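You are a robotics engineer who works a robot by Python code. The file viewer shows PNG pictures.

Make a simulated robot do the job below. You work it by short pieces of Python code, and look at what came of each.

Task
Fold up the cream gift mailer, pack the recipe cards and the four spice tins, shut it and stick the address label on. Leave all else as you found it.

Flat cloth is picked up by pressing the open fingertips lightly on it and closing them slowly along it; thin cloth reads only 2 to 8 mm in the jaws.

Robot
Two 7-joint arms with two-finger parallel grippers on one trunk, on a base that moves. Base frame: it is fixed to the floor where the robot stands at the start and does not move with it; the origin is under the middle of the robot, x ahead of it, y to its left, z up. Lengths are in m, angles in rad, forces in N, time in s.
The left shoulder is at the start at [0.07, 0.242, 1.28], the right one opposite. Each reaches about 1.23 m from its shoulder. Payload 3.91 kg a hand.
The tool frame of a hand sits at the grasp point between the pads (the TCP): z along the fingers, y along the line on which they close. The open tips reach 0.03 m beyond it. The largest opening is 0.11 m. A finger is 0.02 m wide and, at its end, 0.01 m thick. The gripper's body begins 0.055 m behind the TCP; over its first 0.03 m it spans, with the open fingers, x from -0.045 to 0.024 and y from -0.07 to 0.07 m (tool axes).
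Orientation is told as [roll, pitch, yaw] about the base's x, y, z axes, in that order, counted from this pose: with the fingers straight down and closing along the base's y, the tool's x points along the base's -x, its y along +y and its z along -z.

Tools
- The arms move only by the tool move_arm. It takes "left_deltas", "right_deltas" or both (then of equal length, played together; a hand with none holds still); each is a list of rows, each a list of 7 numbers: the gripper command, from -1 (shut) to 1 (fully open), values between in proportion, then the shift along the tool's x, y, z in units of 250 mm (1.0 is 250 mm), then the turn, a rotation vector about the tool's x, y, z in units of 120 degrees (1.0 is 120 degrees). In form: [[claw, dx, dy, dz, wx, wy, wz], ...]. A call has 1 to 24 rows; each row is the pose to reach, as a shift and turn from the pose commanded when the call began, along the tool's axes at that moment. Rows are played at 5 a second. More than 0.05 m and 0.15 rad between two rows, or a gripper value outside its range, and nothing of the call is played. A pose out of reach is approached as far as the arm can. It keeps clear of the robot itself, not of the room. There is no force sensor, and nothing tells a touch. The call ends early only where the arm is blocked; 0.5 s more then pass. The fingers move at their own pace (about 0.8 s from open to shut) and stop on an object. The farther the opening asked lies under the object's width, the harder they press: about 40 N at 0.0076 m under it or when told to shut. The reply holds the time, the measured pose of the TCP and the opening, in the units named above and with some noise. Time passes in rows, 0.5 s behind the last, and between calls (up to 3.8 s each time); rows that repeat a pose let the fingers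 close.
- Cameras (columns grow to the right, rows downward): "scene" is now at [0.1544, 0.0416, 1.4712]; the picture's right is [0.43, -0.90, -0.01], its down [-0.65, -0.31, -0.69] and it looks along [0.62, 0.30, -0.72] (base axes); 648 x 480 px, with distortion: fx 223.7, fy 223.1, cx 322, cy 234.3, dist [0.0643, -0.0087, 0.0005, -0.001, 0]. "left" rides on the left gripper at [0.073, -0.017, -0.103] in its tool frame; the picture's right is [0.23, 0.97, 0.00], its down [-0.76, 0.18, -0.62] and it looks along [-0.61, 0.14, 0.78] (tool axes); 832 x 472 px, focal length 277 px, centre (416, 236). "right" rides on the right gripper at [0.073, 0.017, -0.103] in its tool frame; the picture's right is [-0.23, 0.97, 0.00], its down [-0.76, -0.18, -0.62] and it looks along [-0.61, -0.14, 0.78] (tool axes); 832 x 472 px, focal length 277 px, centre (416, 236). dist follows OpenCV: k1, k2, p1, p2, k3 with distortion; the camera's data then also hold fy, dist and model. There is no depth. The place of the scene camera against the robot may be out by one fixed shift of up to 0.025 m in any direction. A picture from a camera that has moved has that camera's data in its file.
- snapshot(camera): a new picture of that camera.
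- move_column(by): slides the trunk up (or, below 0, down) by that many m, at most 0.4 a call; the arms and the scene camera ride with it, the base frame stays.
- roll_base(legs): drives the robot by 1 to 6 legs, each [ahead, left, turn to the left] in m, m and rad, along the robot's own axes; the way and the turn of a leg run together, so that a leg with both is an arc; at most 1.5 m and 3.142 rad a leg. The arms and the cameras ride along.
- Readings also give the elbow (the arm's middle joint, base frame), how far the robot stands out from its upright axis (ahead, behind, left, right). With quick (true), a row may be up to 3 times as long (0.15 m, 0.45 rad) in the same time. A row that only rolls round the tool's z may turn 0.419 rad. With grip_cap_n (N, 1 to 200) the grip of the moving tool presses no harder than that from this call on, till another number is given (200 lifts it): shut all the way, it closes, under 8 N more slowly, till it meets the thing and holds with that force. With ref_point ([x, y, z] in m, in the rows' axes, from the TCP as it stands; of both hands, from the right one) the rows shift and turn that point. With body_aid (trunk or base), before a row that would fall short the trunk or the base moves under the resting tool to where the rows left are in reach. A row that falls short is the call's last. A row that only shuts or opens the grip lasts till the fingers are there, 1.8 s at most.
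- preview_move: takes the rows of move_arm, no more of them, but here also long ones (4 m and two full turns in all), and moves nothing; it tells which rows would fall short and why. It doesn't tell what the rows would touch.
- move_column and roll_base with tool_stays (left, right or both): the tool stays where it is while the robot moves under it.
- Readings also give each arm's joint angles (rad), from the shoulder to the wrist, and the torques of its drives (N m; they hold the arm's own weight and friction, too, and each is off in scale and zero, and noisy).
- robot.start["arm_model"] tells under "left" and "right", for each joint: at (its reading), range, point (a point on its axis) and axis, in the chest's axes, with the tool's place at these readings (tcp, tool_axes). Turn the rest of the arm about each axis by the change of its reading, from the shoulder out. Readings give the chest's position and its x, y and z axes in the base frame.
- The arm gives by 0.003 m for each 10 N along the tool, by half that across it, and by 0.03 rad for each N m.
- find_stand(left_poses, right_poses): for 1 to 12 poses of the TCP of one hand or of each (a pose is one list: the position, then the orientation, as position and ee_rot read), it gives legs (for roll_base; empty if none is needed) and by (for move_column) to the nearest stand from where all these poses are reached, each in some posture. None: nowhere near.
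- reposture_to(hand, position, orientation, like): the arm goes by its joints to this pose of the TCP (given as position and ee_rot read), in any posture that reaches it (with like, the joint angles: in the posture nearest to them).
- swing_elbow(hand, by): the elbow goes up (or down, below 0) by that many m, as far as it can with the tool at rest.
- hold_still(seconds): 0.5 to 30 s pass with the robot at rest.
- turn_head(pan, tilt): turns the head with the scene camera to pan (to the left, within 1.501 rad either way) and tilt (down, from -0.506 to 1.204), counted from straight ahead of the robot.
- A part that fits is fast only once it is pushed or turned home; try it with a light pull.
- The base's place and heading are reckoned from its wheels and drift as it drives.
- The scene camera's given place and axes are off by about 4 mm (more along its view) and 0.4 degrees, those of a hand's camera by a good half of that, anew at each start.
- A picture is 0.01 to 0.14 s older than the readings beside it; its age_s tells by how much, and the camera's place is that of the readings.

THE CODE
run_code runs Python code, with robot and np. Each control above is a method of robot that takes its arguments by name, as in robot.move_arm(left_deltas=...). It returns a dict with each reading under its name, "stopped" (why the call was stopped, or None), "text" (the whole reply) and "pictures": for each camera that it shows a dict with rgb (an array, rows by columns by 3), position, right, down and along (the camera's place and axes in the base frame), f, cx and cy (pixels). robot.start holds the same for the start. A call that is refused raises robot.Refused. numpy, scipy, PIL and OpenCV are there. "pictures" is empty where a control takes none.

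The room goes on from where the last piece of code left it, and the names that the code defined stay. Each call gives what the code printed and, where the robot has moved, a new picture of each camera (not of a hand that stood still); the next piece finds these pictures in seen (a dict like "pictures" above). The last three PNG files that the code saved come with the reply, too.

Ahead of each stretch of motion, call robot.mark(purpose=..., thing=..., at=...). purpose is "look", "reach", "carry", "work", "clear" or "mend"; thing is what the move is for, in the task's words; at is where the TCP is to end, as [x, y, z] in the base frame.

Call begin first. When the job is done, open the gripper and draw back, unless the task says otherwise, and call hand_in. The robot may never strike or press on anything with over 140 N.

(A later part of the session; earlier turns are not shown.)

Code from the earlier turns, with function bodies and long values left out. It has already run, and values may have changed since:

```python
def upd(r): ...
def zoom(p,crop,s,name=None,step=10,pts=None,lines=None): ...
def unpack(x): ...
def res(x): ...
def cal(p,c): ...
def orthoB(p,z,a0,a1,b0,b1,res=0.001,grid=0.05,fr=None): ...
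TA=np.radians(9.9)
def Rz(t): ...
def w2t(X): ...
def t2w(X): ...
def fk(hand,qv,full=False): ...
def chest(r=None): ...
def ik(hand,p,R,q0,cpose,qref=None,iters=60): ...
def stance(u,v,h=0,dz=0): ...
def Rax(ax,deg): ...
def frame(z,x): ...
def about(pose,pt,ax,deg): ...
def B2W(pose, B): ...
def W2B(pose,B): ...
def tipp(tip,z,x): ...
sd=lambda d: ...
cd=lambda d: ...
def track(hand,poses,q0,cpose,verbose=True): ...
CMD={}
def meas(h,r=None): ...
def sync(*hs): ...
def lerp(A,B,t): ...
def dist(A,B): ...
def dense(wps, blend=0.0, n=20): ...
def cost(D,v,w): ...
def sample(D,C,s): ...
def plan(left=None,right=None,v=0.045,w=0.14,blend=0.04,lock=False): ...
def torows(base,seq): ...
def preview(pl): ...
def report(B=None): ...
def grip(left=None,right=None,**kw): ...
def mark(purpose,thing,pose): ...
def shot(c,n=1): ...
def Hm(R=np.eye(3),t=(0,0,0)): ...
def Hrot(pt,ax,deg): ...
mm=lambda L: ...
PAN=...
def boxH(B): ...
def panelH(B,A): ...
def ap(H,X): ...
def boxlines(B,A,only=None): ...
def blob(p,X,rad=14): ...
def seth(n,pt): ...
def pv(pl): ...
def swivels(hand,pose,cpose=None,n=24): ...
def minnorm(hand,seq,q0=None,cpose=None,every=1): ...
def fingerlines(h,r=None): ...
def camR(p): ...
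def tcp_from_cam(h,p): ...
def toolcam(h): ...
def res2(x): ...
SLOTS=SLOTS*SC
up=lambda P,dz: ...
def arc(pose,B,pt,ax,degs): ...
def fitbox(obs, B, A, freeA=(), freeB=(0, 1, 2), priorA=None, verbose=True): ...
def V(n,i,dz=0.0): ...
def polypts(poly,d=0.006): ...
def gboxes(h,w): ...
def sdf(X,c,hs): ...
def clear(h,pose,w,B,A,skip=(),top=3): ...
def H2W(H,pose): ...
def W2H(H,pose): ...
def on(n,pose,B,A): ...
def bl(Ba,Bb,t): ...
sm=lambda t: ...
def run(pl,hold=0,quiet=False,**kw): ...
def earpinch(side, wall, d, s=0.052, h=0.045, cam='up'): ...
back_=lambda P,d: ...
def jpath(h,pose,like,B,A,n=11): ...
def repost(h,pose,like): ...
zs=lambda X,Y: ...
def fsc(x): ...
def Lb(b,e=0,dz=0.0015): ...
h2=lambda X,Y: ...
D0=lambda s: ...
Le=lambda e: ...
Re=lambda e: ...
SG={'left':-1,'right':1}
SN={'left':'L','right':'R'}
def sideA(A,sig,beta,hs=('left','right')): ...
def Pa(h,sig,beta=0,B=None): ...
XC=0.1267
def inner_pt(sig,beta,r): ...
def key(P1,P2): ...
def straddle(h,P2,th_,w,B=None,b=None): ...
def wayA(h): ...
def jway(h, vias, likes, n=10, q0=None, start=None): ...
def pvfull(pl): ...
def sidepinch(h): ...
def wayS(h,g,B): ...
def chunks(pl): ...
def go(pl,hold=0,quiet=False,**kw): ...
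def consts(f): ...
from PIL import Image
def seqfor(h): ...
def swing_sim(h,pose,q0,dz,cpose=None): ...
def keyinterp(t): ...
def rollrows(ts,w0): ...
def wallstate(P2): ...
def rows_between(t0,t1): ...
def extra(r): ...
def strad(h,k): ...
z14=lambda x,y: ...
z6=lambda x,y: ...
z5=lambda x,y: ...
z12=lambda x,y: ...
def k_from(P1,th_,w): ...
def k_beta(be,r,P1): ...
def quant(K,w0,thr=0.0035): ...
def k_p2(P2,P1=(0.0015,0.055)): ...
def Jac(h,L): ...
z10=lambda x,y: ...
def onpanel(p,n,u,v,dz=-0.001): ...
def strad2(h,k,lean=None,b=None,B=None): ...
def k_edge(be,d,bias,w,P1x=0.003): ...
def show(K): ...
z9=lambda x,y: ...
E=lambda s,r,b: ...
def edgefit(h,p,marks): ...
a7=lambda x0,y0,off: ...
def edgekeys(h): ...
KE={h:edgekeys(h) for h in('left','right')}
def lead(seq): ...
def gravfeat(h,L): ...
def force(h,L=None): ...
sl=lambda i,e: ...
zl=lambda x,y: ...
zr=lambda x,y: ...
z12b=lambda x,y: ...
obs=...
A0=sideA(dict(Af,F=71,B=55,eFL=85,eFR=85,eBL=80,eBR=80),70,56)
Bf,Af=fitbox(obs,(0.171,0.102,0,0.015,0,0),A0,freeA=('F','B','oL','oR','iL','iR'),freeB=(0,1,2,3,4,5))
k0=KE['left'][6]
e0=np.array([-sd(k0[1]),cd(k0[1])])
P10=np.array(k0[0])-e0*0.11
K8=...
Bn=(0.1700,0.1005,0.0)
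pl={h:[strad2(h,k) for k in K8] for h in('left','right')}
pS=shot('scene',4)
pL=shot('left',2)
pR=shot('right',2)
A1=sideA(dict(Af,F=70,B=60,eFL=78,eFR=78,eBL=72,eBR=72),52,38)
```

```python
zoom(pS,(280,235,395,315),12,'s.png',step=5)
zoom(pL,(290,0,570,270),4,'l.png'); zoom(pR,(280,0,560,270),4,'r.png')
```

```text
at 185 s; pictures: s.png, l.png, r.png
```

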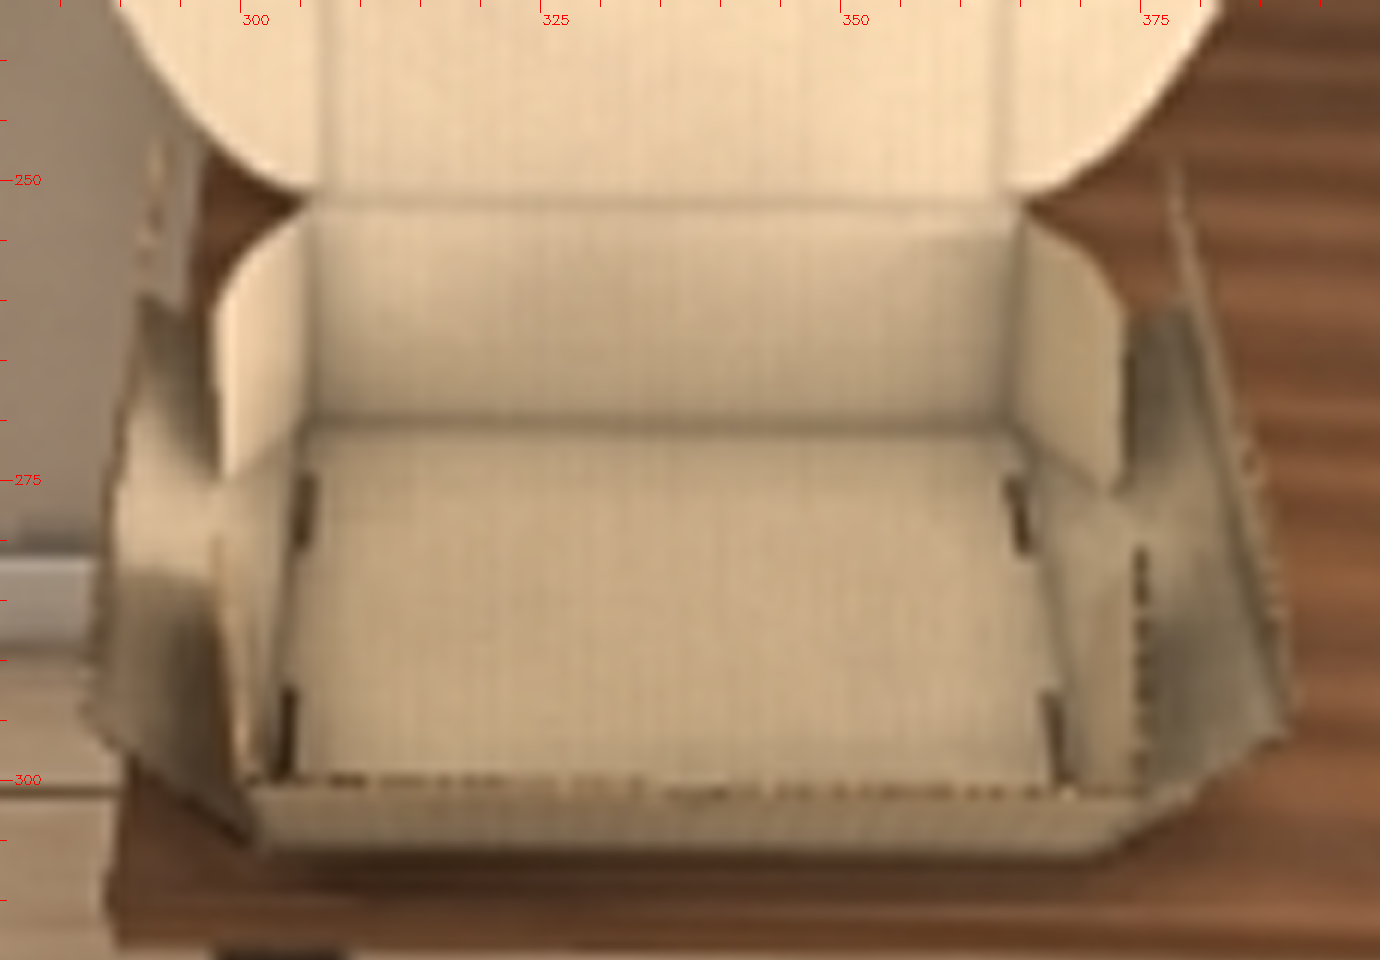

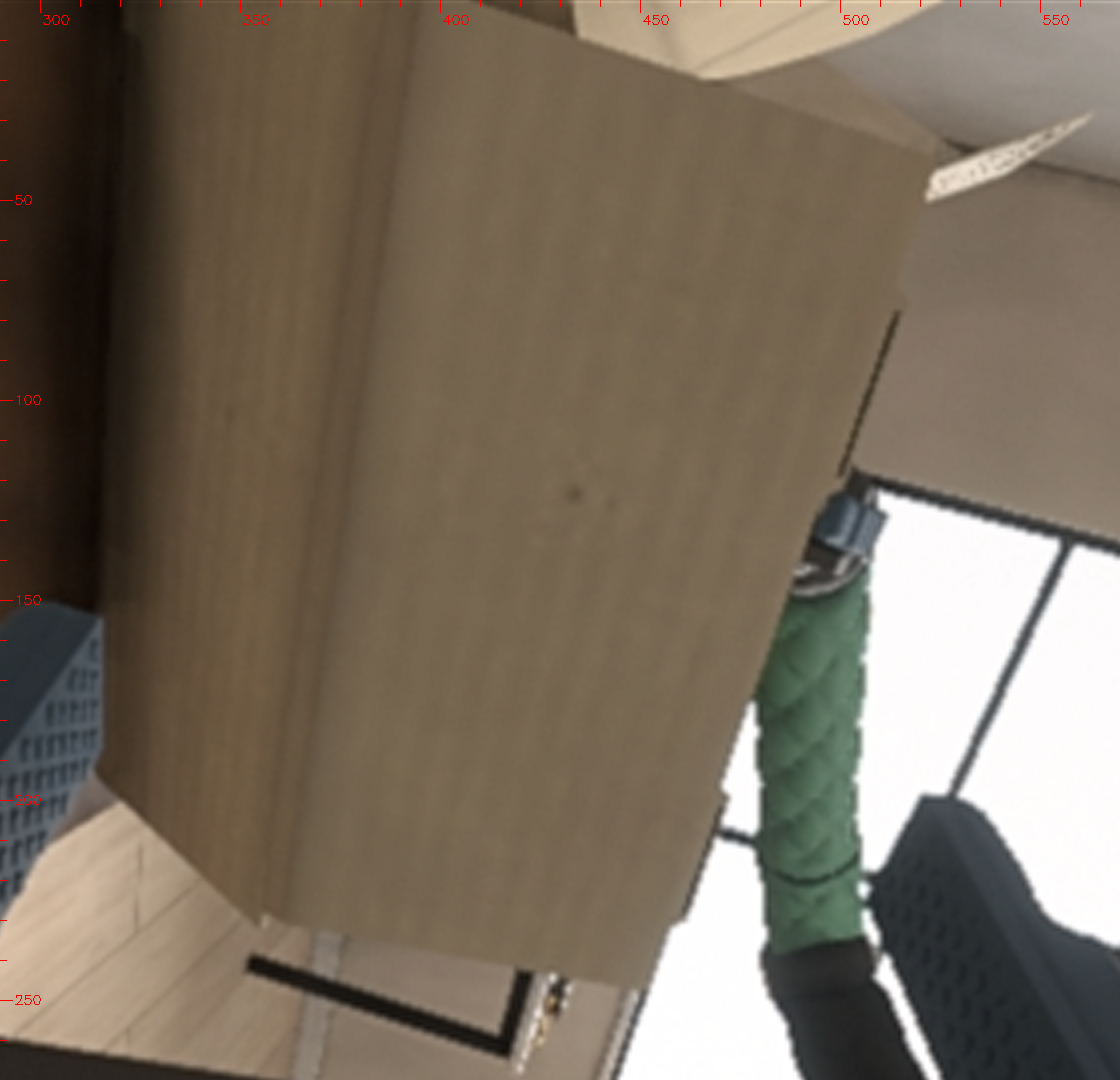

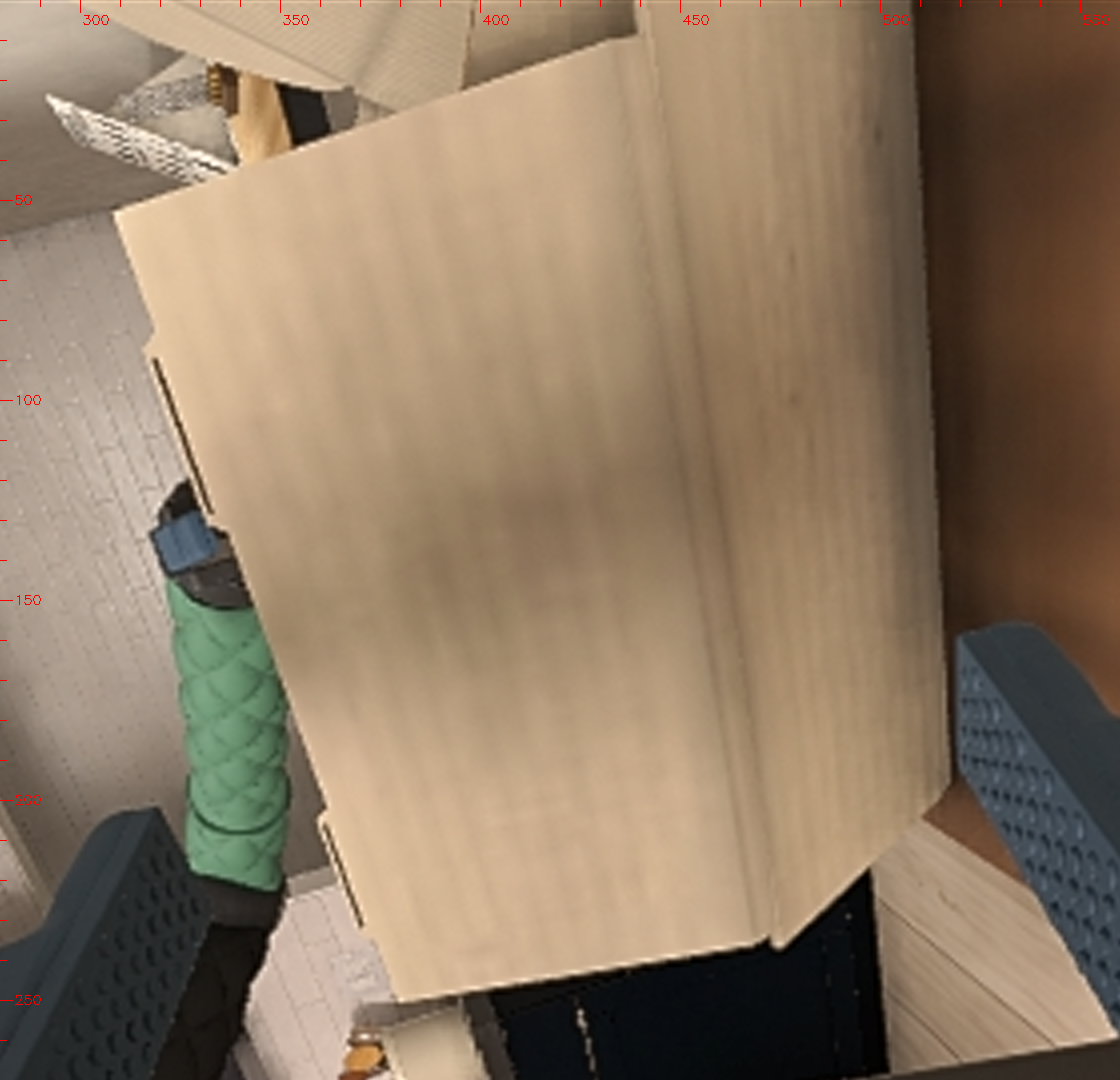

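```python
zl=lambda x,y:(290+x/4,y/4); zr=lambda x,y:(280+x/4,y/4); z12c=lambda x,y:(280+x/12,235+y/12)
obs=[(pL,'iL',V('iL',2,-0.001),*zl(940,155),2),(pL,'iL',V('iL',1,-0.001),*zl(644,989)),(pL,'oL',V('oL',1,-0.001),*zl(260,928)),(pL,'oL',V('oL',0,-0.001),*zl(97,772),2),
(pR,'iR',V('iR',2,-0.001),*zr(113,212)),(pR,'iR',V('iR',1,-0.001),*zr(400,1002)),(pR,'oR',V('oR',1,-0.001),*zr(779,950)),(pR,'oR',V('oR',0,-0.001),*zr(952,788),2),(pR,'sR',V('sR',3,-0.001),*zr(640,32),2),
(pS,'oL',V('oL',1),*z12c(85,722)),(pS,'oR',V('oR',1),*z12c(1290,738)),
(pS,'base',SLOTS[1],*z12c(305,513)),(pS,'base',SLOTS[3],*z12c(1018,517)),(pS,'base',SLOTS[0],*z12c(288,735),np.array([1,2])),(pS,'base',SLOTS[2],*z12c(1055,738),np.array([1,2])),
(pS,'F',np.array([0.05,-0.1614,0]),*z12c(860,793),np.array([50,0.5])),(pS,'F',np.array([-0.06,-0.1614,0]),*z12c(480,783),np.array([50,0.5])),
(pS,'base',np.array([0,0.0812,0.001]),*z12c(660,428),np.array([50,1])),(pS,'B',V('B',3),*z12c(303,207)),(pS,'B',V('B',2),*z12c(1027,209)),
(pS,'eBL',V('eBL',3),*z12c(212,312),np.array([0.5,2])),(pS,'eBL',V('eBL',2),*z12c(222,480),np.array([0.5,2])),(pS,'eBR',V('eBR',3),*z12c(1128,320),np.array([0.5,2])),
(pS,'eFL',V('eFL',2),*z12c(216,537),np.array([0.5,2])),(pS,'eFR',V('eFR',2),*z12c(1141,548),np.array([0.5,2]))]
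A0=sideA(dict(Af,F=70,B=60,eFL=78,eFR=78,eBL=72,eBR=72),53,52)
Bf,Af=fitbox(obs,Bn,A0,freeA=('F','B','oL','oR','iL','iR','eFL','eFR','eBL','eBR'),freeB=(0,1,2))
Hs=panelH(Bf,Af); Hb=np.linalg.inv(Hs['base'])
for n in('iL','iR'): print(n,np.round(ap(Hb@Hs[n],V(n,1))*1000,1))
for e in('eBL','eFL'): print(e,np.round(ap(Hb@Hs[e],PAN[e][3][2:6])*1000,1).tolist())
zoom(pS,(265,185,415,320),8,'s.png',lines=boxlines(Bf,Af))
```

```text
B [0.1706 0.0978 0.2591 0.     0.     0.    ] A {'F': 70.0, 'B': 60.4, 'eFR': 73.2, 'eFL': 74.8, 'eBR': 74.5, 'eBL': 73.6, 'lid': -3.0, 'oL': 56.3, 'sL': 26.0, 'iL': 18.7, 'oR': 57.2, 'sR': 26.0, 'iR': 21.8} res [ 0.1  0.5  1.1 -0.1 -1.2 -0.2 -1.4 -0.5 -0.3 -0.5 -1.1 -0.6  1.   0.2  0.5  0.3  0.9  1.6  0.6  0.2 -0.1 -1.2  0.1 -0.2  0.1 -0.5  0.3 -0.1  0.4 -0.2  0.  -0.7  0.   0.9 -0.  -0.7 -0.3 -0.7 -0.4
 -0.9  0.5  0.5 -0.5  0.3  0.   0.2  0.2  2.5 -0.2  2.2]
iL [-158.2  -75.2  152. ]
iR [151.7 -75.2 151.5]
eBL [[-146.4, 20.7, 42.2], [-146.4, 48.1, 90.5], [-139.3, 75.1, 89.4], [-124.7, 119.8, 68.0]]
eFL [[-144.8, -14.2, 31.8], [-144.8, -33.1, 83.9], [-138.3, -60.1, 87.2], [-124.7, -107.9, 73.5]]
at 185 s; pictures: s.png
```

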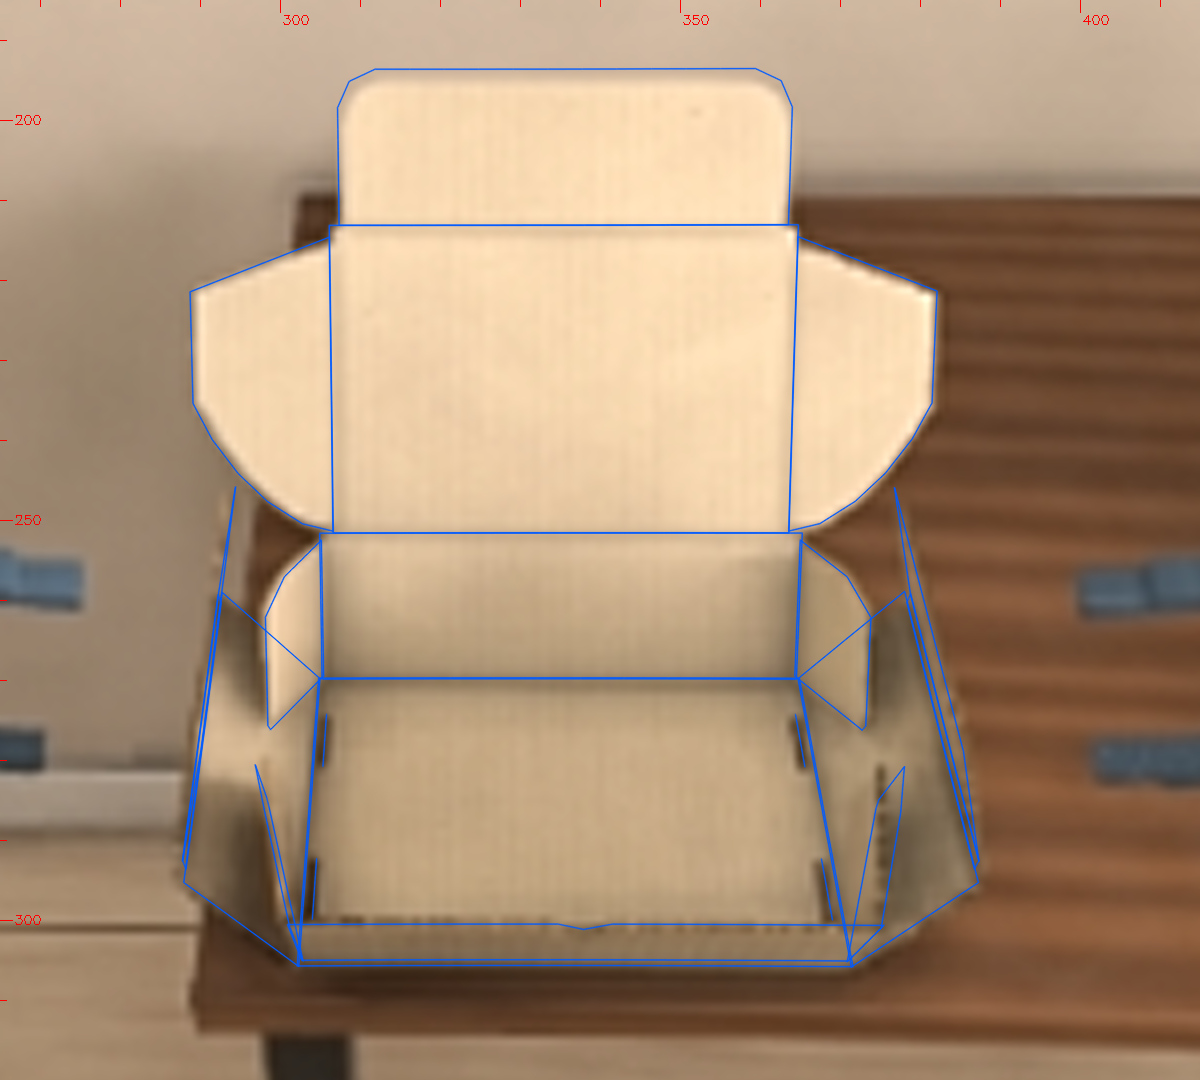

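```python
obs=obs[:-2]+[(pS,'eFL',V('eFL',3),*z12c(219,560),np.array([0.5,3])),(pS,'eFR',V('eFR',2),*z12c(1141,548),np.array([0.5,3]))]
obs=[(o[:5]+(2.5,)) if o[0] is not pS else o for o in obs]
Bf,Af=fitbox(obs,Bn,A0,freeA=('F','B','oL','oR','iL','iR','eFL','eFR','eBL','eBR'),freeB=(0,1,2))
Hs=panelH(Bf,Af); Hb=np.linalg.inv(Hs['base'])
for n in('iL','iR'): print(n,np.round(ap(Hb@Hs[n],V(n,1))*1000,1))
for e in('eBL','eFL'): print(e,np.round(ap(Hb@Hs[e],PAN[e][3][2:6])*1000,1).tolist())
def press(x,bc,z,w,cam,B=None):
    return (*B2W(tipp([-(XC+x),bc,z],[0,0,-1],[cam,0,0]),B or Bf),w)
for cam in(1,-1):
    P=press(0.015,0.007,0.105,0.092,cam); Pm=press(0.015,0.007,0.185,0.092,cam)
    D=dense([(*CMD['left'],0.11),Pm,P,press(0.003,0,0.062,0.022,cam)],0,n=10)
    print('cam',cam); minnorm('left',D,every=5)
    print(clear('left',P[:2],0.092,Bf,Af,top=4),clear('left',D[-1][:2],0.022,Bf,dict(Af,F=92,B=92,eFL=88,eBL=88),top=6))
```

```text
B [0.1706 0.0979 0.2778 0.     0.     0.    ] A {'F': 70.0, 'B': 60.6, 'eFR': 73.0, 'eFL': 79.1, 'eBR': 74.5, 'eBL': 73.5, 'lid': -3.0, 'oL': 56.0, 'sL': 26.0, 'iL': 18.9, 'oR': 57.2, 'sR': 26.0, 'iR': 21.8} res [ 0.   0.2  0.3  0.  -0.6 -0.1 -1.1 -0.5 -0.1 -0.3 -0.5 -0.3  0.4  0.   0.5  0.2  0.7  1.1  0.6  0.2 -0.1 -1.2  0.1 -0.2  0.1 -0.5  0.3 -0.1  0.4 -0.2  0.  -0.8  0.   0.8 -0.  -0.7 -0.3 -0.7 -0.4
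 -0.9  0.5  0.5 -0.5  0.3  0.   0.2 -0.  -0.5 -0.1  1.4]
iL [-158.8  -75.2  151.8]
iR [151.7 -75.2 151.5]
eBL [[-146.4, 20.7, 42.1], [-146.4, 47.9, 90.4], [-139.3, 74.9, 89.4], [-124.7, 119.6, 68.1]]
eFL [[-139.2, -12.9, 32.2], [-139.2, -31.9, 84.3], [-134.5, -59.3, 87.5], [-124.7, -108.0, 73.5]]
cam 1
0 [ 0.64  1.01 -1.12  1.81 -0.68  0.65 -0.07] 0.000 [-0.57 -0.31  1.12]
5 [ 1.06  0.87 -1.38  1.83 -1.3   1.1  -0.08] 0.000 [-0.52 -0.19  1.19]
10 [ 1.34  0.66 -1.6   1.92 -1.79  1.48 -0.3 ] 0.000 [-0.43 -0.08  1.26]
15 [ 1.3   0.65 -1.62  1.89 -1.84  1.44 -0.31] 0.000 [-0.43 -0.08  1.24]
20 [ 1.26  0.64 -1.65  1.86 -1.88  1.4  -0.31] 0.000 [-0.43 -0.08  1.22]
25 [ 1.24  0.62 -1.66  1.84 -1.91  1.38 -0.31] 0.000 [-0.42 -0.08  1.21]
30 [ 1.22  0.61 -1.67  1.83 -1.93  1.36 -0.3 ] 0.000 [-0.41 -0.08  1.2 ]
[(6, 'iL', 'fin+'), (14, 'eBL', 'tip-'), (17, 'eFL', 'tip+'), (37, 'sL', 'tip+')] [(-6, 'eBL', 'tip-'), (-6, 'eFL', 'tip+'), (9, 'iL', 'block'), (16, 'dL', 'body'), (16, 'lid', 'body'), (23, 'oL', 'tip+')]
cam -1
0 [ 0.64  1.01 -1.12  1.81 -0.68  0.65 -0.07] 0.000 [-0.57 -0.31  1.12]
5 [ 1.3   0.96 -1.76  2.06 -2.07  0.62  2.19] 0.000 [-0.55 -0.19  1.27]
10 [ 1.45  0.65 -1.73  1.92 -1.74  1.39  2.86] 0.000 [-0.43 -0.07  1.3 ]
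15 [ 1.41  0.64 -1.76  1.89 -1.78  1.35  2.86] 0.000 [-0.43 -0.07  1.28]
20 [ 1.37  0.63 -1.78  1.86 -1.82  1.31  2.85] 0.000 [-0.42 -0.07  1.26]
25 [ 1.35  0.61 -1.79  1.84 -1.85  1.29  2.86] 0.000 [-0.41 -0.07  1.25]
30 [ 1.32  0.6  -1.8   1.83 -1.87  1.27  2.87] 0.000 [-0.41 -0.06  1.24]
[(6, 'iL', 'fin-'), (14, 'eBL', 'tip+'), (17, 'eFL', 'tip-'), (37, 'sL', 'tip-')] [(-6, 'eBL', 'tip+'), (-6, 'eFL', 'tip-'), (2, 'iL', 'body'), (16, 'dL', 'body'), (16, 'lid', 'body'), (23, 'oL', 'tip-')]
at 185 s; pictures: none, as the robot has not moved
```

```python
Bn=(0.1704,0.0985,0.0)
OFF={'left':np.array([0.001,0.001,-0.0004]),'right':np.array([0.0,0.001,0.0])}
BS3=-0.022
Ppre=press(0.011,0.0075,0.108,0.092,1,Bn); Pov=press(0.011,0.0075,0.182,0.092,1,Bn)
mid=lerp(CMD['left'],Pov,0.55); mid=(mid[0]+Rz(TA)@[-0.022,-0.01,0.035],mid[1],0.095)
Rw=strad2('right',((0.042,0.131),21,0.075),b=BS3)
pl=plan(left=[mid,(Pov[0]+[0,0,0.012],Pov[1],0.092),Ppre],right=[Rw],blend=0.025)
for i,ps in enumerate(pl['left']): print(i,np.round(W2B(ps,Bn)[0],3),clear('left',ps[:2],ps[2],Bf,Af,top=2),clear('right',pl['right'][i][:2],pl['right'][i][2],Bf,Af,top=1))
print(pvfull(pl)[:200])
```

```text
0 [-0.252 -0.013  0.135] [(52, 'iL', 'tip+'), (66, 'sL', 'tip-')] [(57, 'table', 'fin+')]
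1 [-0.247 -0.013  0.145] [(49, 'iL', 'tip+'), (66, 'sL', 'tip-')] [(56, 'iR', 'tip-')]
2 [-0.242 -0.013  0.155] [(48, 'iL', 'tip+'), (66, 'sL', 'tip-')] [(52, 'iR', 'tip-')]
3 [-0.236 -0.013  0.165] [(47, 'iL', 'tip+'), (67, 'sL', 'tip-')] [(49, 'iR', 'tip-')]
4 [-0.231 -0.012  0.175] [(49, 'iL', 'tip+'), (70, 'sL', 'tip-')] [(45, 'iR', 'tip-')]
5 [-0.225 -0.012  0.185] [(51, 'iL', 'tip+'), (75, 'sL', 'tip-')] [(42, 'iR', 'tip-')]
6 [-0.22  -0.012  0.195] [(53, 'iL', 'tip+'), (82, 'sL', 'tip-')] [(38, 'iR', 'tip-')]
7 [-0.213 -0.011  0.203] [(52, 'iL', 'tip-'), (87, 'sL', 'tip-')] [(35, 'iR', 'tip-')]
8 [-0.204 -0.009  0.209] [(45, 'iL', 'tip-'), (91, 'sL', 'tip-')] [(32, 'iR', 'tip-')]
9 [-0.194 -0.007  0.213] [(37, 'iL', 'tip-'), (91, 'eBL', 'tip-')] [(28, 'iR', 'tip-')]
10 [-0.183 -0.004  0.215] [(31, 'iL', 'tip-'), (89, 'eBL', 'tip-')] [(25, 'iR', 'tip-')]
11 [-0.171 -0.001  0.218] [(28, 'iL', 'tip-'), (90, 'eBL', 'tip-')] [(22, 'iR', 'tip-')]
12 [-0.16   0.002  0.22 ] [(30, 'iL', 'tip-'), (93, 'eBL', 'tip-')] [(18, 'iR', 'tip-')]
13 [-0.148  0.005  0.22 ] [(33, 'iL', 'tip-'), (96, 'eBL', 'tip-')] [(15, 'iR', 'tip-')]
14 [-0.138  0.007  0.201] [(21, 'iL', 'tip+'), (79, 'eBL', 'tip-')] [(12, 'iR', 'tip-')]
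15 [-0.138  0.008  0.156] [(9, 'iL', 'fin+'), (35, 'eBL', 'tip-')] [(9, 'iR', 'tip-')]
16 [-0.138  0.008  0.138] [(9, 'iL', 'fin+'), (17, 'eBL', 'tip-')] [(8, 'iR', 'tip-')]
every row is in reach
at 185 s; pictures: scene
```

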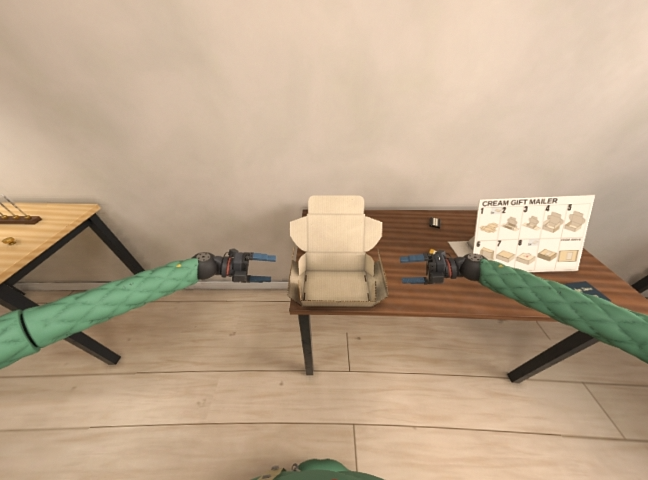

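```python
pl=plan(left=[mid,(Pov[0]+[0,0,0.012],Pov[1],0.092),Ppre],right=[Rw],blend=0.025,v=0.035)
pl={h:[(p,R,(0.092 if h=='left' else 0.075) if i>=4 else 0.11-(0.11-(0.092 if h=='left' else 0.075))*(i+1)/5) for i,(p,R,w) in enumerate(s)] for h,s in pl.items()}
mark('reach','left ears of the gift mailer',Ppre)
r=go(pl)
pS=shot('scene',4); pL=shot('left',4); pR=shot('right',2)
zoom(pL,(200,40,640,300),3.4,'l.png',lines=boxlines(Bf,Af,only=['eFL','eBL','oL','iL','F','B']))
zoom(pS,(280,225,395,315),10,'s.png',step=5)
```

```text
left tcp(table) [0.0337 0.107  0.9394] err mm [1.  1.  0.4] deg [ 0.1  0.1 -0. ] grip 0.0915 q [ 1.26  0.65 -1.62  1.89 -1.9   1.42 -0.3 ] tau [44.54, 4.32, 24.53, 8.71, 0.42, 0.19, -0.34] elbow [-0.43 -0.09  1.22]
right tcp(table) [0.3799 0.0695 0.9065] err mm [-0.4 -3.8 -1.1] deg [-0.   0.2  0.1] grip 0.0754 q [ 0.55  1.11 -1.04  1.83 -0.73  0.71 -0.09] tau [27.06, 29.18, 17.99, 8.68, 0.9, 0.14, -0.26] elbow [ 0.82 -0.35  1.14]
clock 189.4 chest z 1.3599
at 189 s; pictures: scene, right, left, l.png, s.png
```

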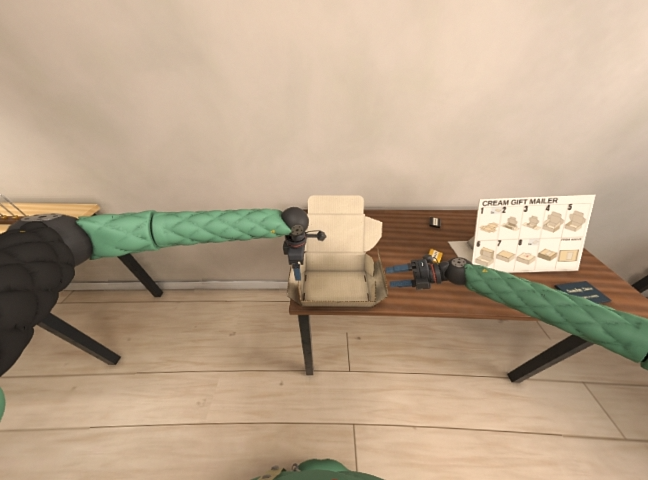

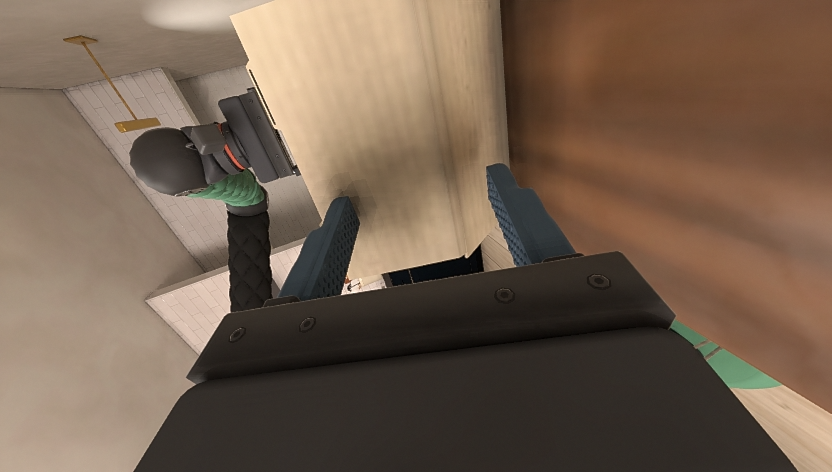

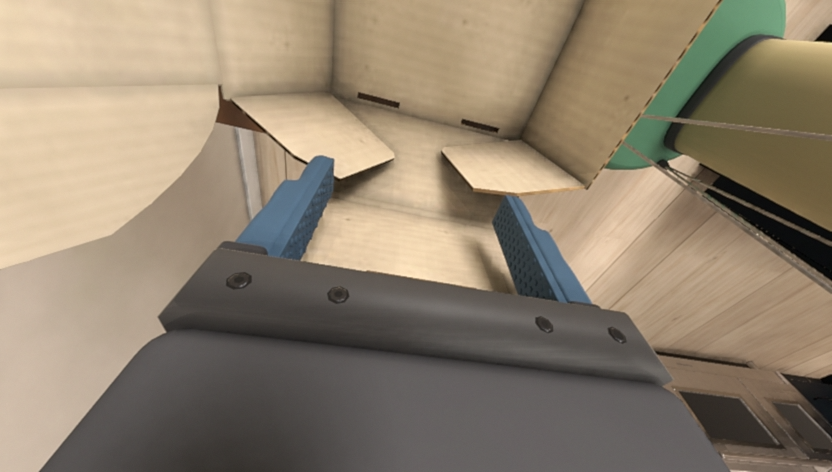

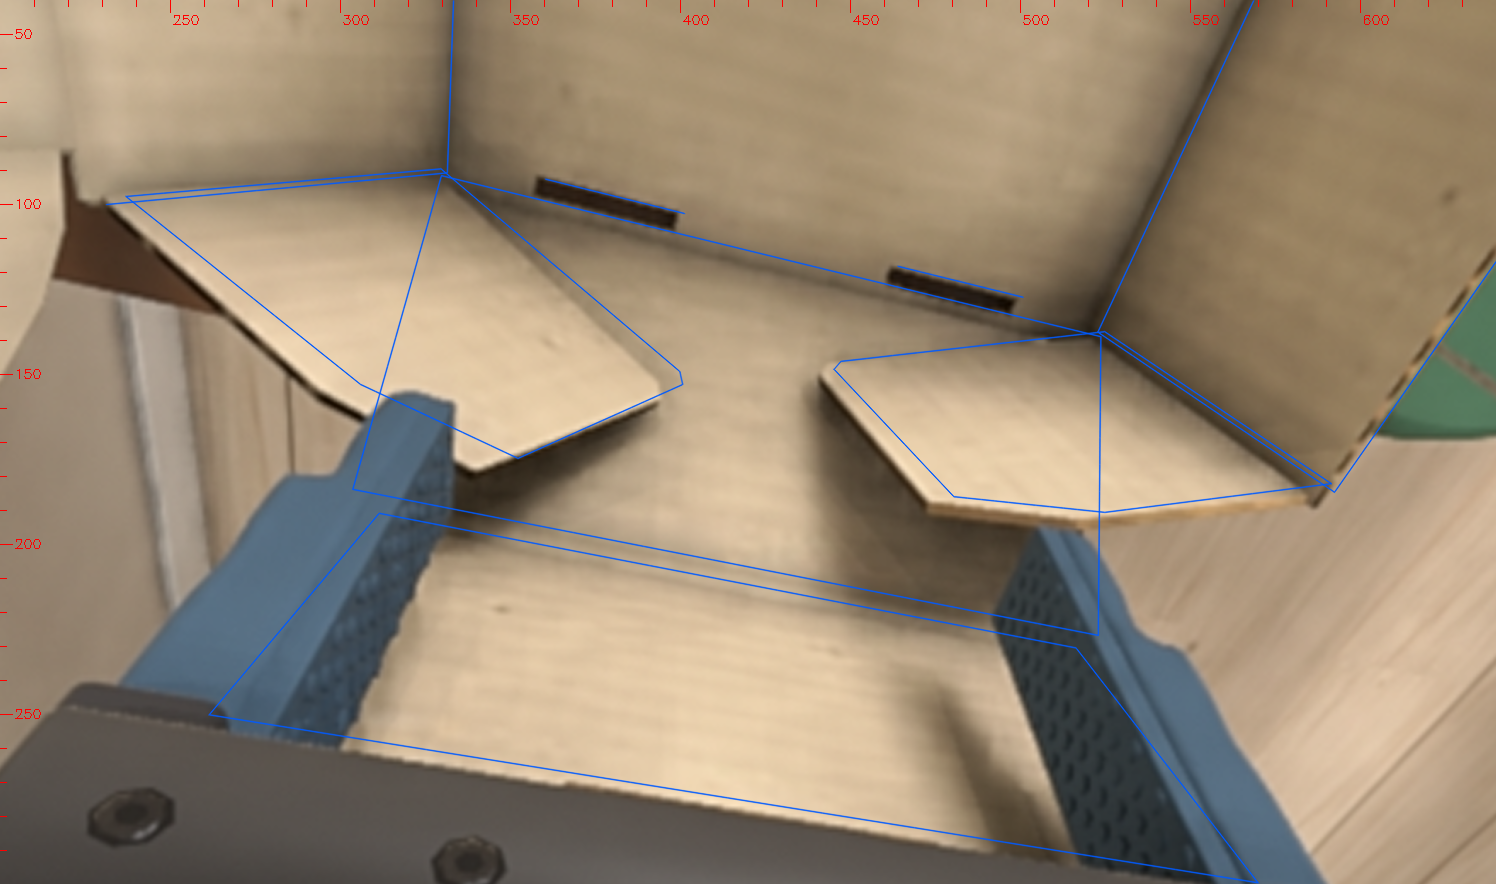

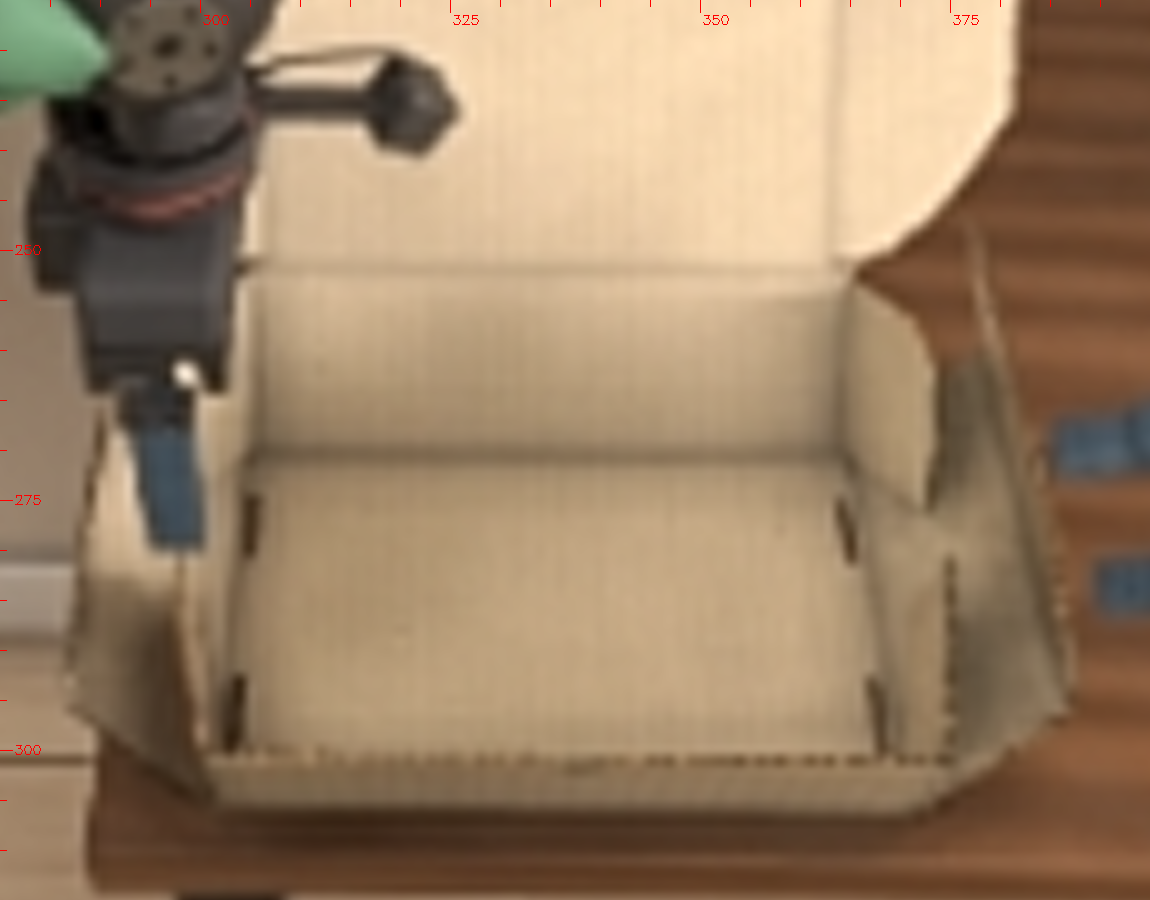

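```python
zl=lambda x,y:(200+x/3.4,40+y/3.4)
obs=[(pL,'base',sl(1,1),*zl(537,186)),(pL,'base',sl(1,-1),*zl(677,221)),(pL,'base',sl(0,1),*zl(889,275)),(pL,'base',sl(0,-1),*zl(1014,305)),
(pL,'eBL',V('eBL',2,0.001),*zl(658,401)),(pL,'eBL',V('eBL',3,0.001),*zl(477,470)),(pL,'eBL',V('eBL',4,0.001),*zl(321,395)),(pL,'eBL',V('eBL',5,0.001),*zl(108,202),2),
(pL,'eFL',V('eFL',2,0.001),*zl(822,378)),(pL,'eFL',V('eFL',3,0.001),*zl(929,502)),(pL,'eFL',V('eFL',4,0.001),*zl(1085,520),np.array([3,1])),(pL,'F',V('F',6),*zl(1316,505),2),
(pL,'sL',np.array([-0.212,0,0.001]),*zl(700,582),np.array([60,2])),
(pS,'base',SLOTS[3],280+84.7,225+53.1,0.7),(pS,'base',SLOTS[1],280+25.2,225+52.6,0.7),(pS,'base',SLOTS[2],280+87.8,225+71.7,0.7),(pS,'base',SLOTS[0],280+23.6,225+71.4,0.7)]
Bf,Af=fitbox(obs,Bn,Af,freeA=('F','B','oL','eFL','eBL'),freeB=(0,1,2,3))
Hs=panelH(Bf,Af); T=tcp_from_cam('left',pL)
for e in('eBL','eFL'):
    X=ap(Hs[e],PAN[e][3][3:5]); print(e,'tool',np.round((X-T[0])@T[1]*1000,1).tolist(),'box(Bn)',np.round(np.array([W2B((x,np.eye(3)),Bn)[0] for x in X])*1000,1).tolist())
print('tcp err',np.round((T[0]-CMD['left'][0])@Rz(TA)*1000,1))
zoom(pL,(200,40,640,300),3.4,'l.png',lines=boxlines(Bf,Af,only=['eFL','eBL','oL','iL','F','B']))
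```

```text
B [ 0.1683  0.0986  0.0232 -0.0005  0.      0.    ] A {'F': 71.3, 'B': 57.5, 'eFR': 73.0, 'eFL': 78.3, 'eBR': 74.5, 'eBL': 71.9, 'lid': -3.0, 'oL': 55.1, 'sL': 26.0, 'iL': 18.9, 'oR': 57.2, 'sR': 26.0, 'iR': 21.8} res [ 0.5  0.2  0.1  0.1  0.  -0.2 -0.1  0.2  0.4  0.2 -0.2  0.7  0.4 -0.8 -0.4 -0.9 -0.3 -0.4  0.3  0.4 -0.6 -0.1 -0.2 -0.5  0.2  0.  -0.8 -0.7 -0.7 -0.2 -0.6 -0.6 -0.4 -0.5]
eBL tool [[-12.7, -44.2, 48.5], [-4.9, -70.9, 50.8]] box(Bn) [[-150.6, 53.4, 91.2], [-142.8, 80.1, 88.8]]
eFL tool [[-4.6, 39.4, 57.0], [0.4, 66.6, 53.2]] box(Bn) [[-142.3, -30.1, 82.6], [-137.2, -57.3, 86.4]]
tcp err [0.1 1.8 1.6]
at 189 s; pictures: l.png
```

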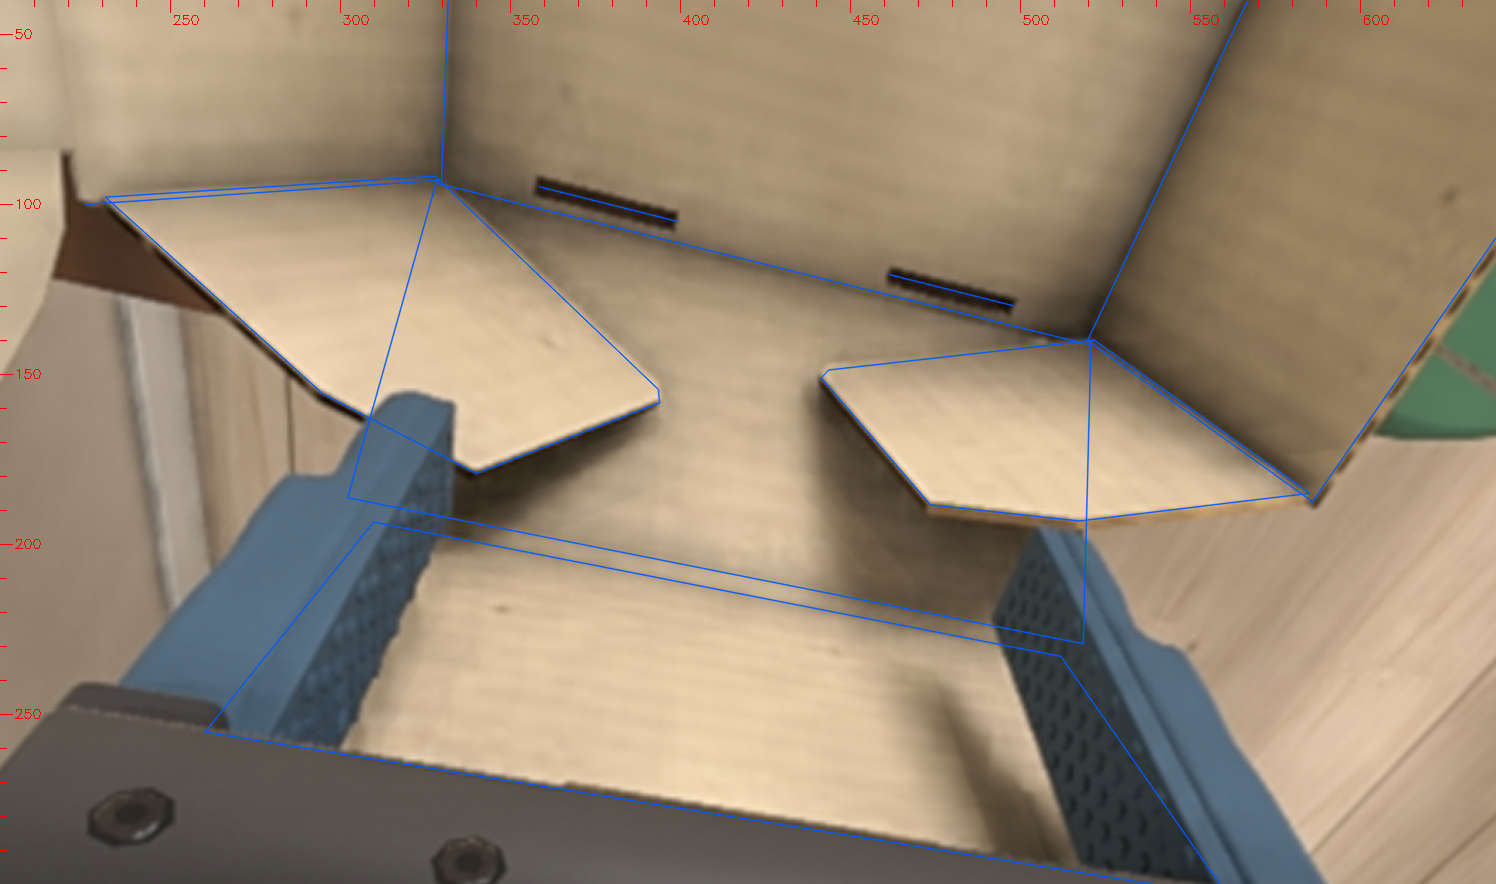

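```python
Bn=(0.1685,0.0986,0.0)
OFFP=np.array([0.0,-0.0012,-0.0012])
def matpt(e,W_,ea):
    A={'F':W_,'B':W_,e:ea}; H=panelH((0,0,0),A); sb=1 if e[1]=='B' else -1
    return ap(np.linalg.inv(H['base'])@H[e],np.array([-(0.1247+0.065),sb*(0.0812+0.068),0]))
def press2(Bw,Fw,eB,eF,dz):
    pb=matpt('eBL',Bw,eB); pf=matpt('eFL',Fw,eF); d=(pb-pf)[:2]; L=np.linalg.norm(d); d/=L
    yaw=np.clip(np.degrees(np.arctan2(-d[0],d[1])),-4.5,4.5); c=(pb+pf)/2
    p,R=B2W(tipp([c[0],c[1],max(pb[2],pf[2])+dz],[0,0,-1],[cd(yaw),sd(yaw),0]),Bn)
    return (p+Rz(TA)@OFFP,R,max(L-0.008,0.012))
PS=[(57.5,71.3,72,78.3,0.006),(57.5,71.3,72,78.3,0.0),(58,71.3,72,78.3,-0.003),(62,71.3,73,78.3,-0.003),(66.5,71.3,75,78.3,-0.003),(71.3,71.3,78,79,-0.003),(76,76,81.5,82,-0.0025),(81,81,85,85,-0.002),(85.5,85.5,88,88,-0.002),(89.5,89.5,89.5,89.5,-0.002),(92.3,92.3,90,90,-0.003)]
seqL=[press2(*x) for x in PS]
w_=0.092; s2=[]
for p,R,w in seqL:
    if abs(w-w_)>=0.0033: w_=w
    s2.append((p,R,w_))
seqL=s2
for x,ps in zip(PS,seqL):
    A=dict(Af,B=x[0],F=x[1],eBL=x[2],eFL=x[3]); print(np.round(W2B(ps,Bn)[0],4),round(ps[2],4),clear('left',ps[:2],ps[2],Bn,A,top=5))
SR=[(53,21,0.075),(55,21,0.075),(57,21,0.075),(60,21,0.075),(65,22,0.075),(71,23,0.079),(77,25,0.079),(82,27,0.083),(86,29,0.087),(88.5,30,0.087),(89.5,30.5,0.087)]
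KR=[(tuple(inner_pt(sg,48,0.060)),th_,w) for sg,th_,w in SR]; show(KR)
seqR=[strad2('right',k,b=BS3) for k in KR]
for x,s_,ps in zip(PS,SR,seqR):
    A=sideA(dict(Af,B=x[0],F=x[1],eFR=88,eBR=88),max(57,s_[0]),48,hs=('right',)); print(clear('right',ps[:2],ps[2],Bn,A,top=5))
print([tuple(float(x) for x in np.round(dist(a,b),3)) for a,b in zip([CMD['left']]+seqL[:-1],seqL)])
print(pvfull({'left':seqL,'right':seqR})[:200])
```

```text
[-0.1414  0.0102  0.1254] 0.1006 [(3, 'eBL', 'tip-'), (4, 'iL', 'fin-'), (8, 'eFL', 'tip+'), (28, 'sL', 'tip-'), (33, 'oL', 'tip-')]
[-0.1414  0.0102  0.1194] 0.1006 [(-3, 'eBL', 'tip-'), (2, 'eFL', 'tip+'), (4, 'iL', 'fin-'), (24, 'sL', 'tip-'), (28, 'oL', 'tip-')]
[-0.1414  0.0098  0.1162] 0.1006 [(-5, 'eBL', 'tip-'), (-1, 'eFL', 'tip+'), (4, 'iL', 'fin-'), (22, 'sL', 'tip-'), (26, 'oL', 'tip-')]
[-0.1408  0.0066  0.115 ] 0.0932 [(-5, 'eBL', 'tip-'), (-2, 'eFL', 'tip+'), (5, 'iL', 'fin-'), (23, 'sL', 'tip-'), (26, 'oL', 'tip-')]
[-0.1397  0.0028  0.1132] 0.0856 [(-5, 'eBL', 'tip-'), (-3, 'eFL', 'tip+'), (8, 'iL', 'fin-'), (24, 'sL', 'tip-'), (26, 'oL', 'tip-')]
[-0.1377 -0.0011  0.1107] 0.0774 [(-6, 'eFL', 'tip+'), (-5, 'eBL', 'tip-'), (12, 'iL', 'fin-'), (27, 'sL', 'tip-'), (28, 'oL', 'tip-')]
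[-0.1341 -0.0012  0.1079] 0.0625 [(-6, 'eFL', 'tip+'), (-5, 'eBL', 'tip-'), (15, 'iL', 'body'), (29, 'oL', 'tip-'), (30, 'sL', 'tip-')]
[-0.1304 -0.0012  0.1041] 0.0478 [(-5, 'eFL', 'tip+'), (-4, 'eBL', 'tip-'), (16, 'iL', 'body'), (30, 'oL', 'tip-'), (33, 'sL', 'tip-')]
[-0.127  -0.0012  0.0997] 0.0356 [(-5, 'eFL', 'tip+'), (-4, 'eBL', 'tip-'), (17, 'iL', 'block'), (31, 'oL', 'tip-'), (35, 'dL', 'body')]
[-0.1253 -0.0012  0.0954] 0.0256 [(-6, 'eFL', 'tip+'), (-4, 'eBL', 'tip-'), (13, 'iL', 'block'), (24, 'dL', 'body'), (24, 'lid', 'body')]
[-0.1247 -0.0012  0.0912] 0.0191 [(-6, 'eFL', 'tip+'), (-5, 'eBL', 'tip-'), (9, 'iL', 'block'), (17, 'dL', 'body'), (17, 'lid', 'body')]
[0.0407 0.131 ] [0.0676 0.061 ] 21 0.075
[0.0361 0.1324] [0.063  0.0624] 21 0.075
[0.0315 0.1336] [0.0584 0.0635] 21 0.075
[0.0245 0.135 ] [0.0513 0.065 ] 21 0.075
[0.0126 0.1366] [0.0407 0.0671] 22 0.075
[-0.0017  0.1372] [0.0291 0.0645] 23 0.079
[-0.0161  0.1363] [0.0173 0.0647] 25 0.079
[-0.0279  0.1344] [0.0098 0.0604] 27 0.083
[-0.0372  0.1321] [0.005 0.056] 29 0.087
[-0.0429  0.1303] [0.0006 0.055 ] 30 0.087
[-0.0452  0.1296] [-0.001   0.0546] 30.5 0.087
[(6, 'iR', 'tip-'), (22, 'oR', 'tip+'), (22, 'sR', 'tip+'), (52, 'table', 'tip+'), (59, 'eFR', 'tip-')]
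[(2, 'iR', 'tip-'), (17, 'oR', 'tip+'), (17, 'sR', 'tip+'), (54, 'table', 'tip+'), (58, 'eFR', 'tip-')]
[(-2, 'iR', 'tip-'), (12, 'sR', 'tip+'), (13, 'oR', 'tip+'), (55, 'table', 'tip+'), (56, 'eFR', 'tip+')]
[(-1, 'iR', 'tip-'), (10, 'oR', 'tip+'), (10, 'sR', 'tip+'), (49, 'eFR', 'tip+'), (56, 'table', 'tip+')]
[(-1, 'iR', 'tip-'), (7, 'oR', 'tip+'), (8, 'sR', 'tip+'), (38, 'eFR', 'tip+'), (53, 'eBR', 'tip+')]
[(-1, 'iR', 'tip-'), (5, 'oR', 'tip+'), (12, 'sR', 'tip+'), (26, 'eFR', 'tip+'), (43, 'eBR', 'tip+')]
[(-1, 'iR', 'tip-'), (0, 'oR', 'tip+'), (12, 'sR', 'tip+'), (15, 'eFR', 'tip+'), (33, 'eBR', 'tip+')]
[(-1, 'iR', 'tip-'), (-1, 'oR', 'tip+'), (8, 'eFR', 'tip+'), (17, 'sR', 'tip+'), (26, 'eBR', 'tip+')]
[(-1, 'iR', 'tip-'), (0, 'oR', 'tip+'), (4, 'eFR', 'tip+'), (20, 'eBR', 'tip+'), (21, 'sR', 'tip+')]
[(-2, 'oR', 'tip+'), (-1, 'eFR', 'tip+'), (-1, 'iR', 'tip-'), (16, 'eBR', 'tip+'), (22, 'sR', 'tip+')]
[(-2, 'oR', 'tip+'), (-1, 'eFR', 'tip+'), (-1, 'iR', 'tip-'), (13, 'eBR', 'tip+'), (22, 'sR', 'tip+')]
[(0.014, 0.064), (0.006, 0.0), (0.003, 0.0), (0.004, 0.007), (0.004, 0.019), (0.005, 0.026), (0.005, 0.005), (0.005, 0.008), (0.006, 0.0), (0.005, 0.0), (0.004, 0.0)]
every row is in reach
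at 189 s; pictures: scene
```

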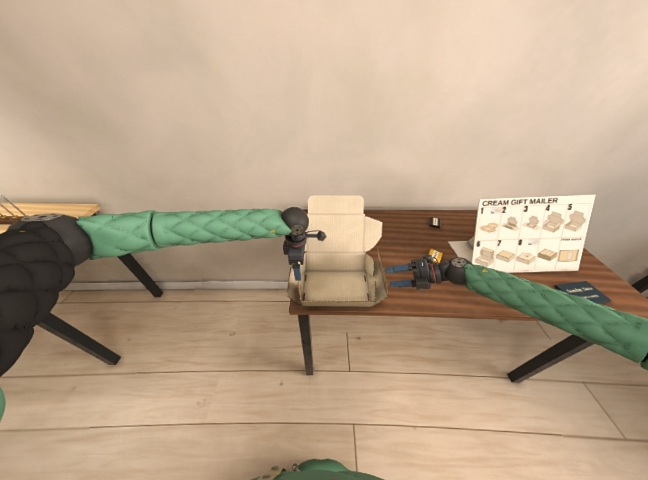

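```python
SR=[(53,21,0.075),(55,21,0.075),(57,21,0.075),(60,21,0.075),(65,22,0.075),(71,24,0.079),(77,27,0.079),(81.5,28.5,0.083),(85,30.5,0.083),(87,32,0.083),(88,33,0.083)]
KR=[(tuple(inner_pt(sg,48,0.060)),th_,w) for sg,th_,w in SR]
seqR=[strad2('right',k,b=BS3) for k in KR]
pl={'left':[(*lerp(CMD['left'],seqL[0],0.55),seqL[0][2])]+seqL,'right':[seqR[0]]+seqR}
mark('work','ears of the gift mailer',seqL[-1])
r=go(pl)
print(force('left'),force('right'))
pS=shot('scene',4); pL=shot('left',4); pR=shot('right',2)
A1=sideA(dict(Af,F=90,B=90,eFL=89,eBL=89,eFR=88,eBR=88),88,48,hs=('right',))
zoom(pL,(200,0,640,300),3.4,'l.png',lines=boxlines(Bn,A1,only=['eFL','eBL','F','B']))
a=zoom(pS,(280,185,395,315),7,None,step=5,lines=boxlines(Bn,A1)); b=zoom(pS,(280,185,395,315),7,None,step=5)
Image.fromarray(np.hstack([a,b])).save('s.png')
```

```text
left tcp(table) [0.043  0.0978 0.9034] err mm [-0.7  0.4 11.2] deg [-0.1  0.1 -0. ] grip 0.0169 q [ 1.22  0.62 -1.64  1.86 -1.94  1.39 -0.29] tau [32.19, 4.14, 10.55, 3.27, -0.29, -0.34, -0.4] elbow [-0.42 -0.08  1.2 ]
right tcp(table) [0.3016 0.0718 0.9122] err mm [ 0.7 -1.6 -0.9] deg [-0.1 -0.3 -0. ] grip 0.0836 q [ 0.8   1.06 -1.3   1.93 -1.18  0.57  0.38] tau [31.47, 15.42, 17.9, 8.41, 0.86, -0.72, -0.09] elbow [ 0.81 -0.29  1.16]
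clock 192.2 chest z 1.3603
[-3.8 -7.  28.6] [ 5.3 -2.8 -0.8]
at 192 s; pictures: scene, right, left, l.png, s.png
```

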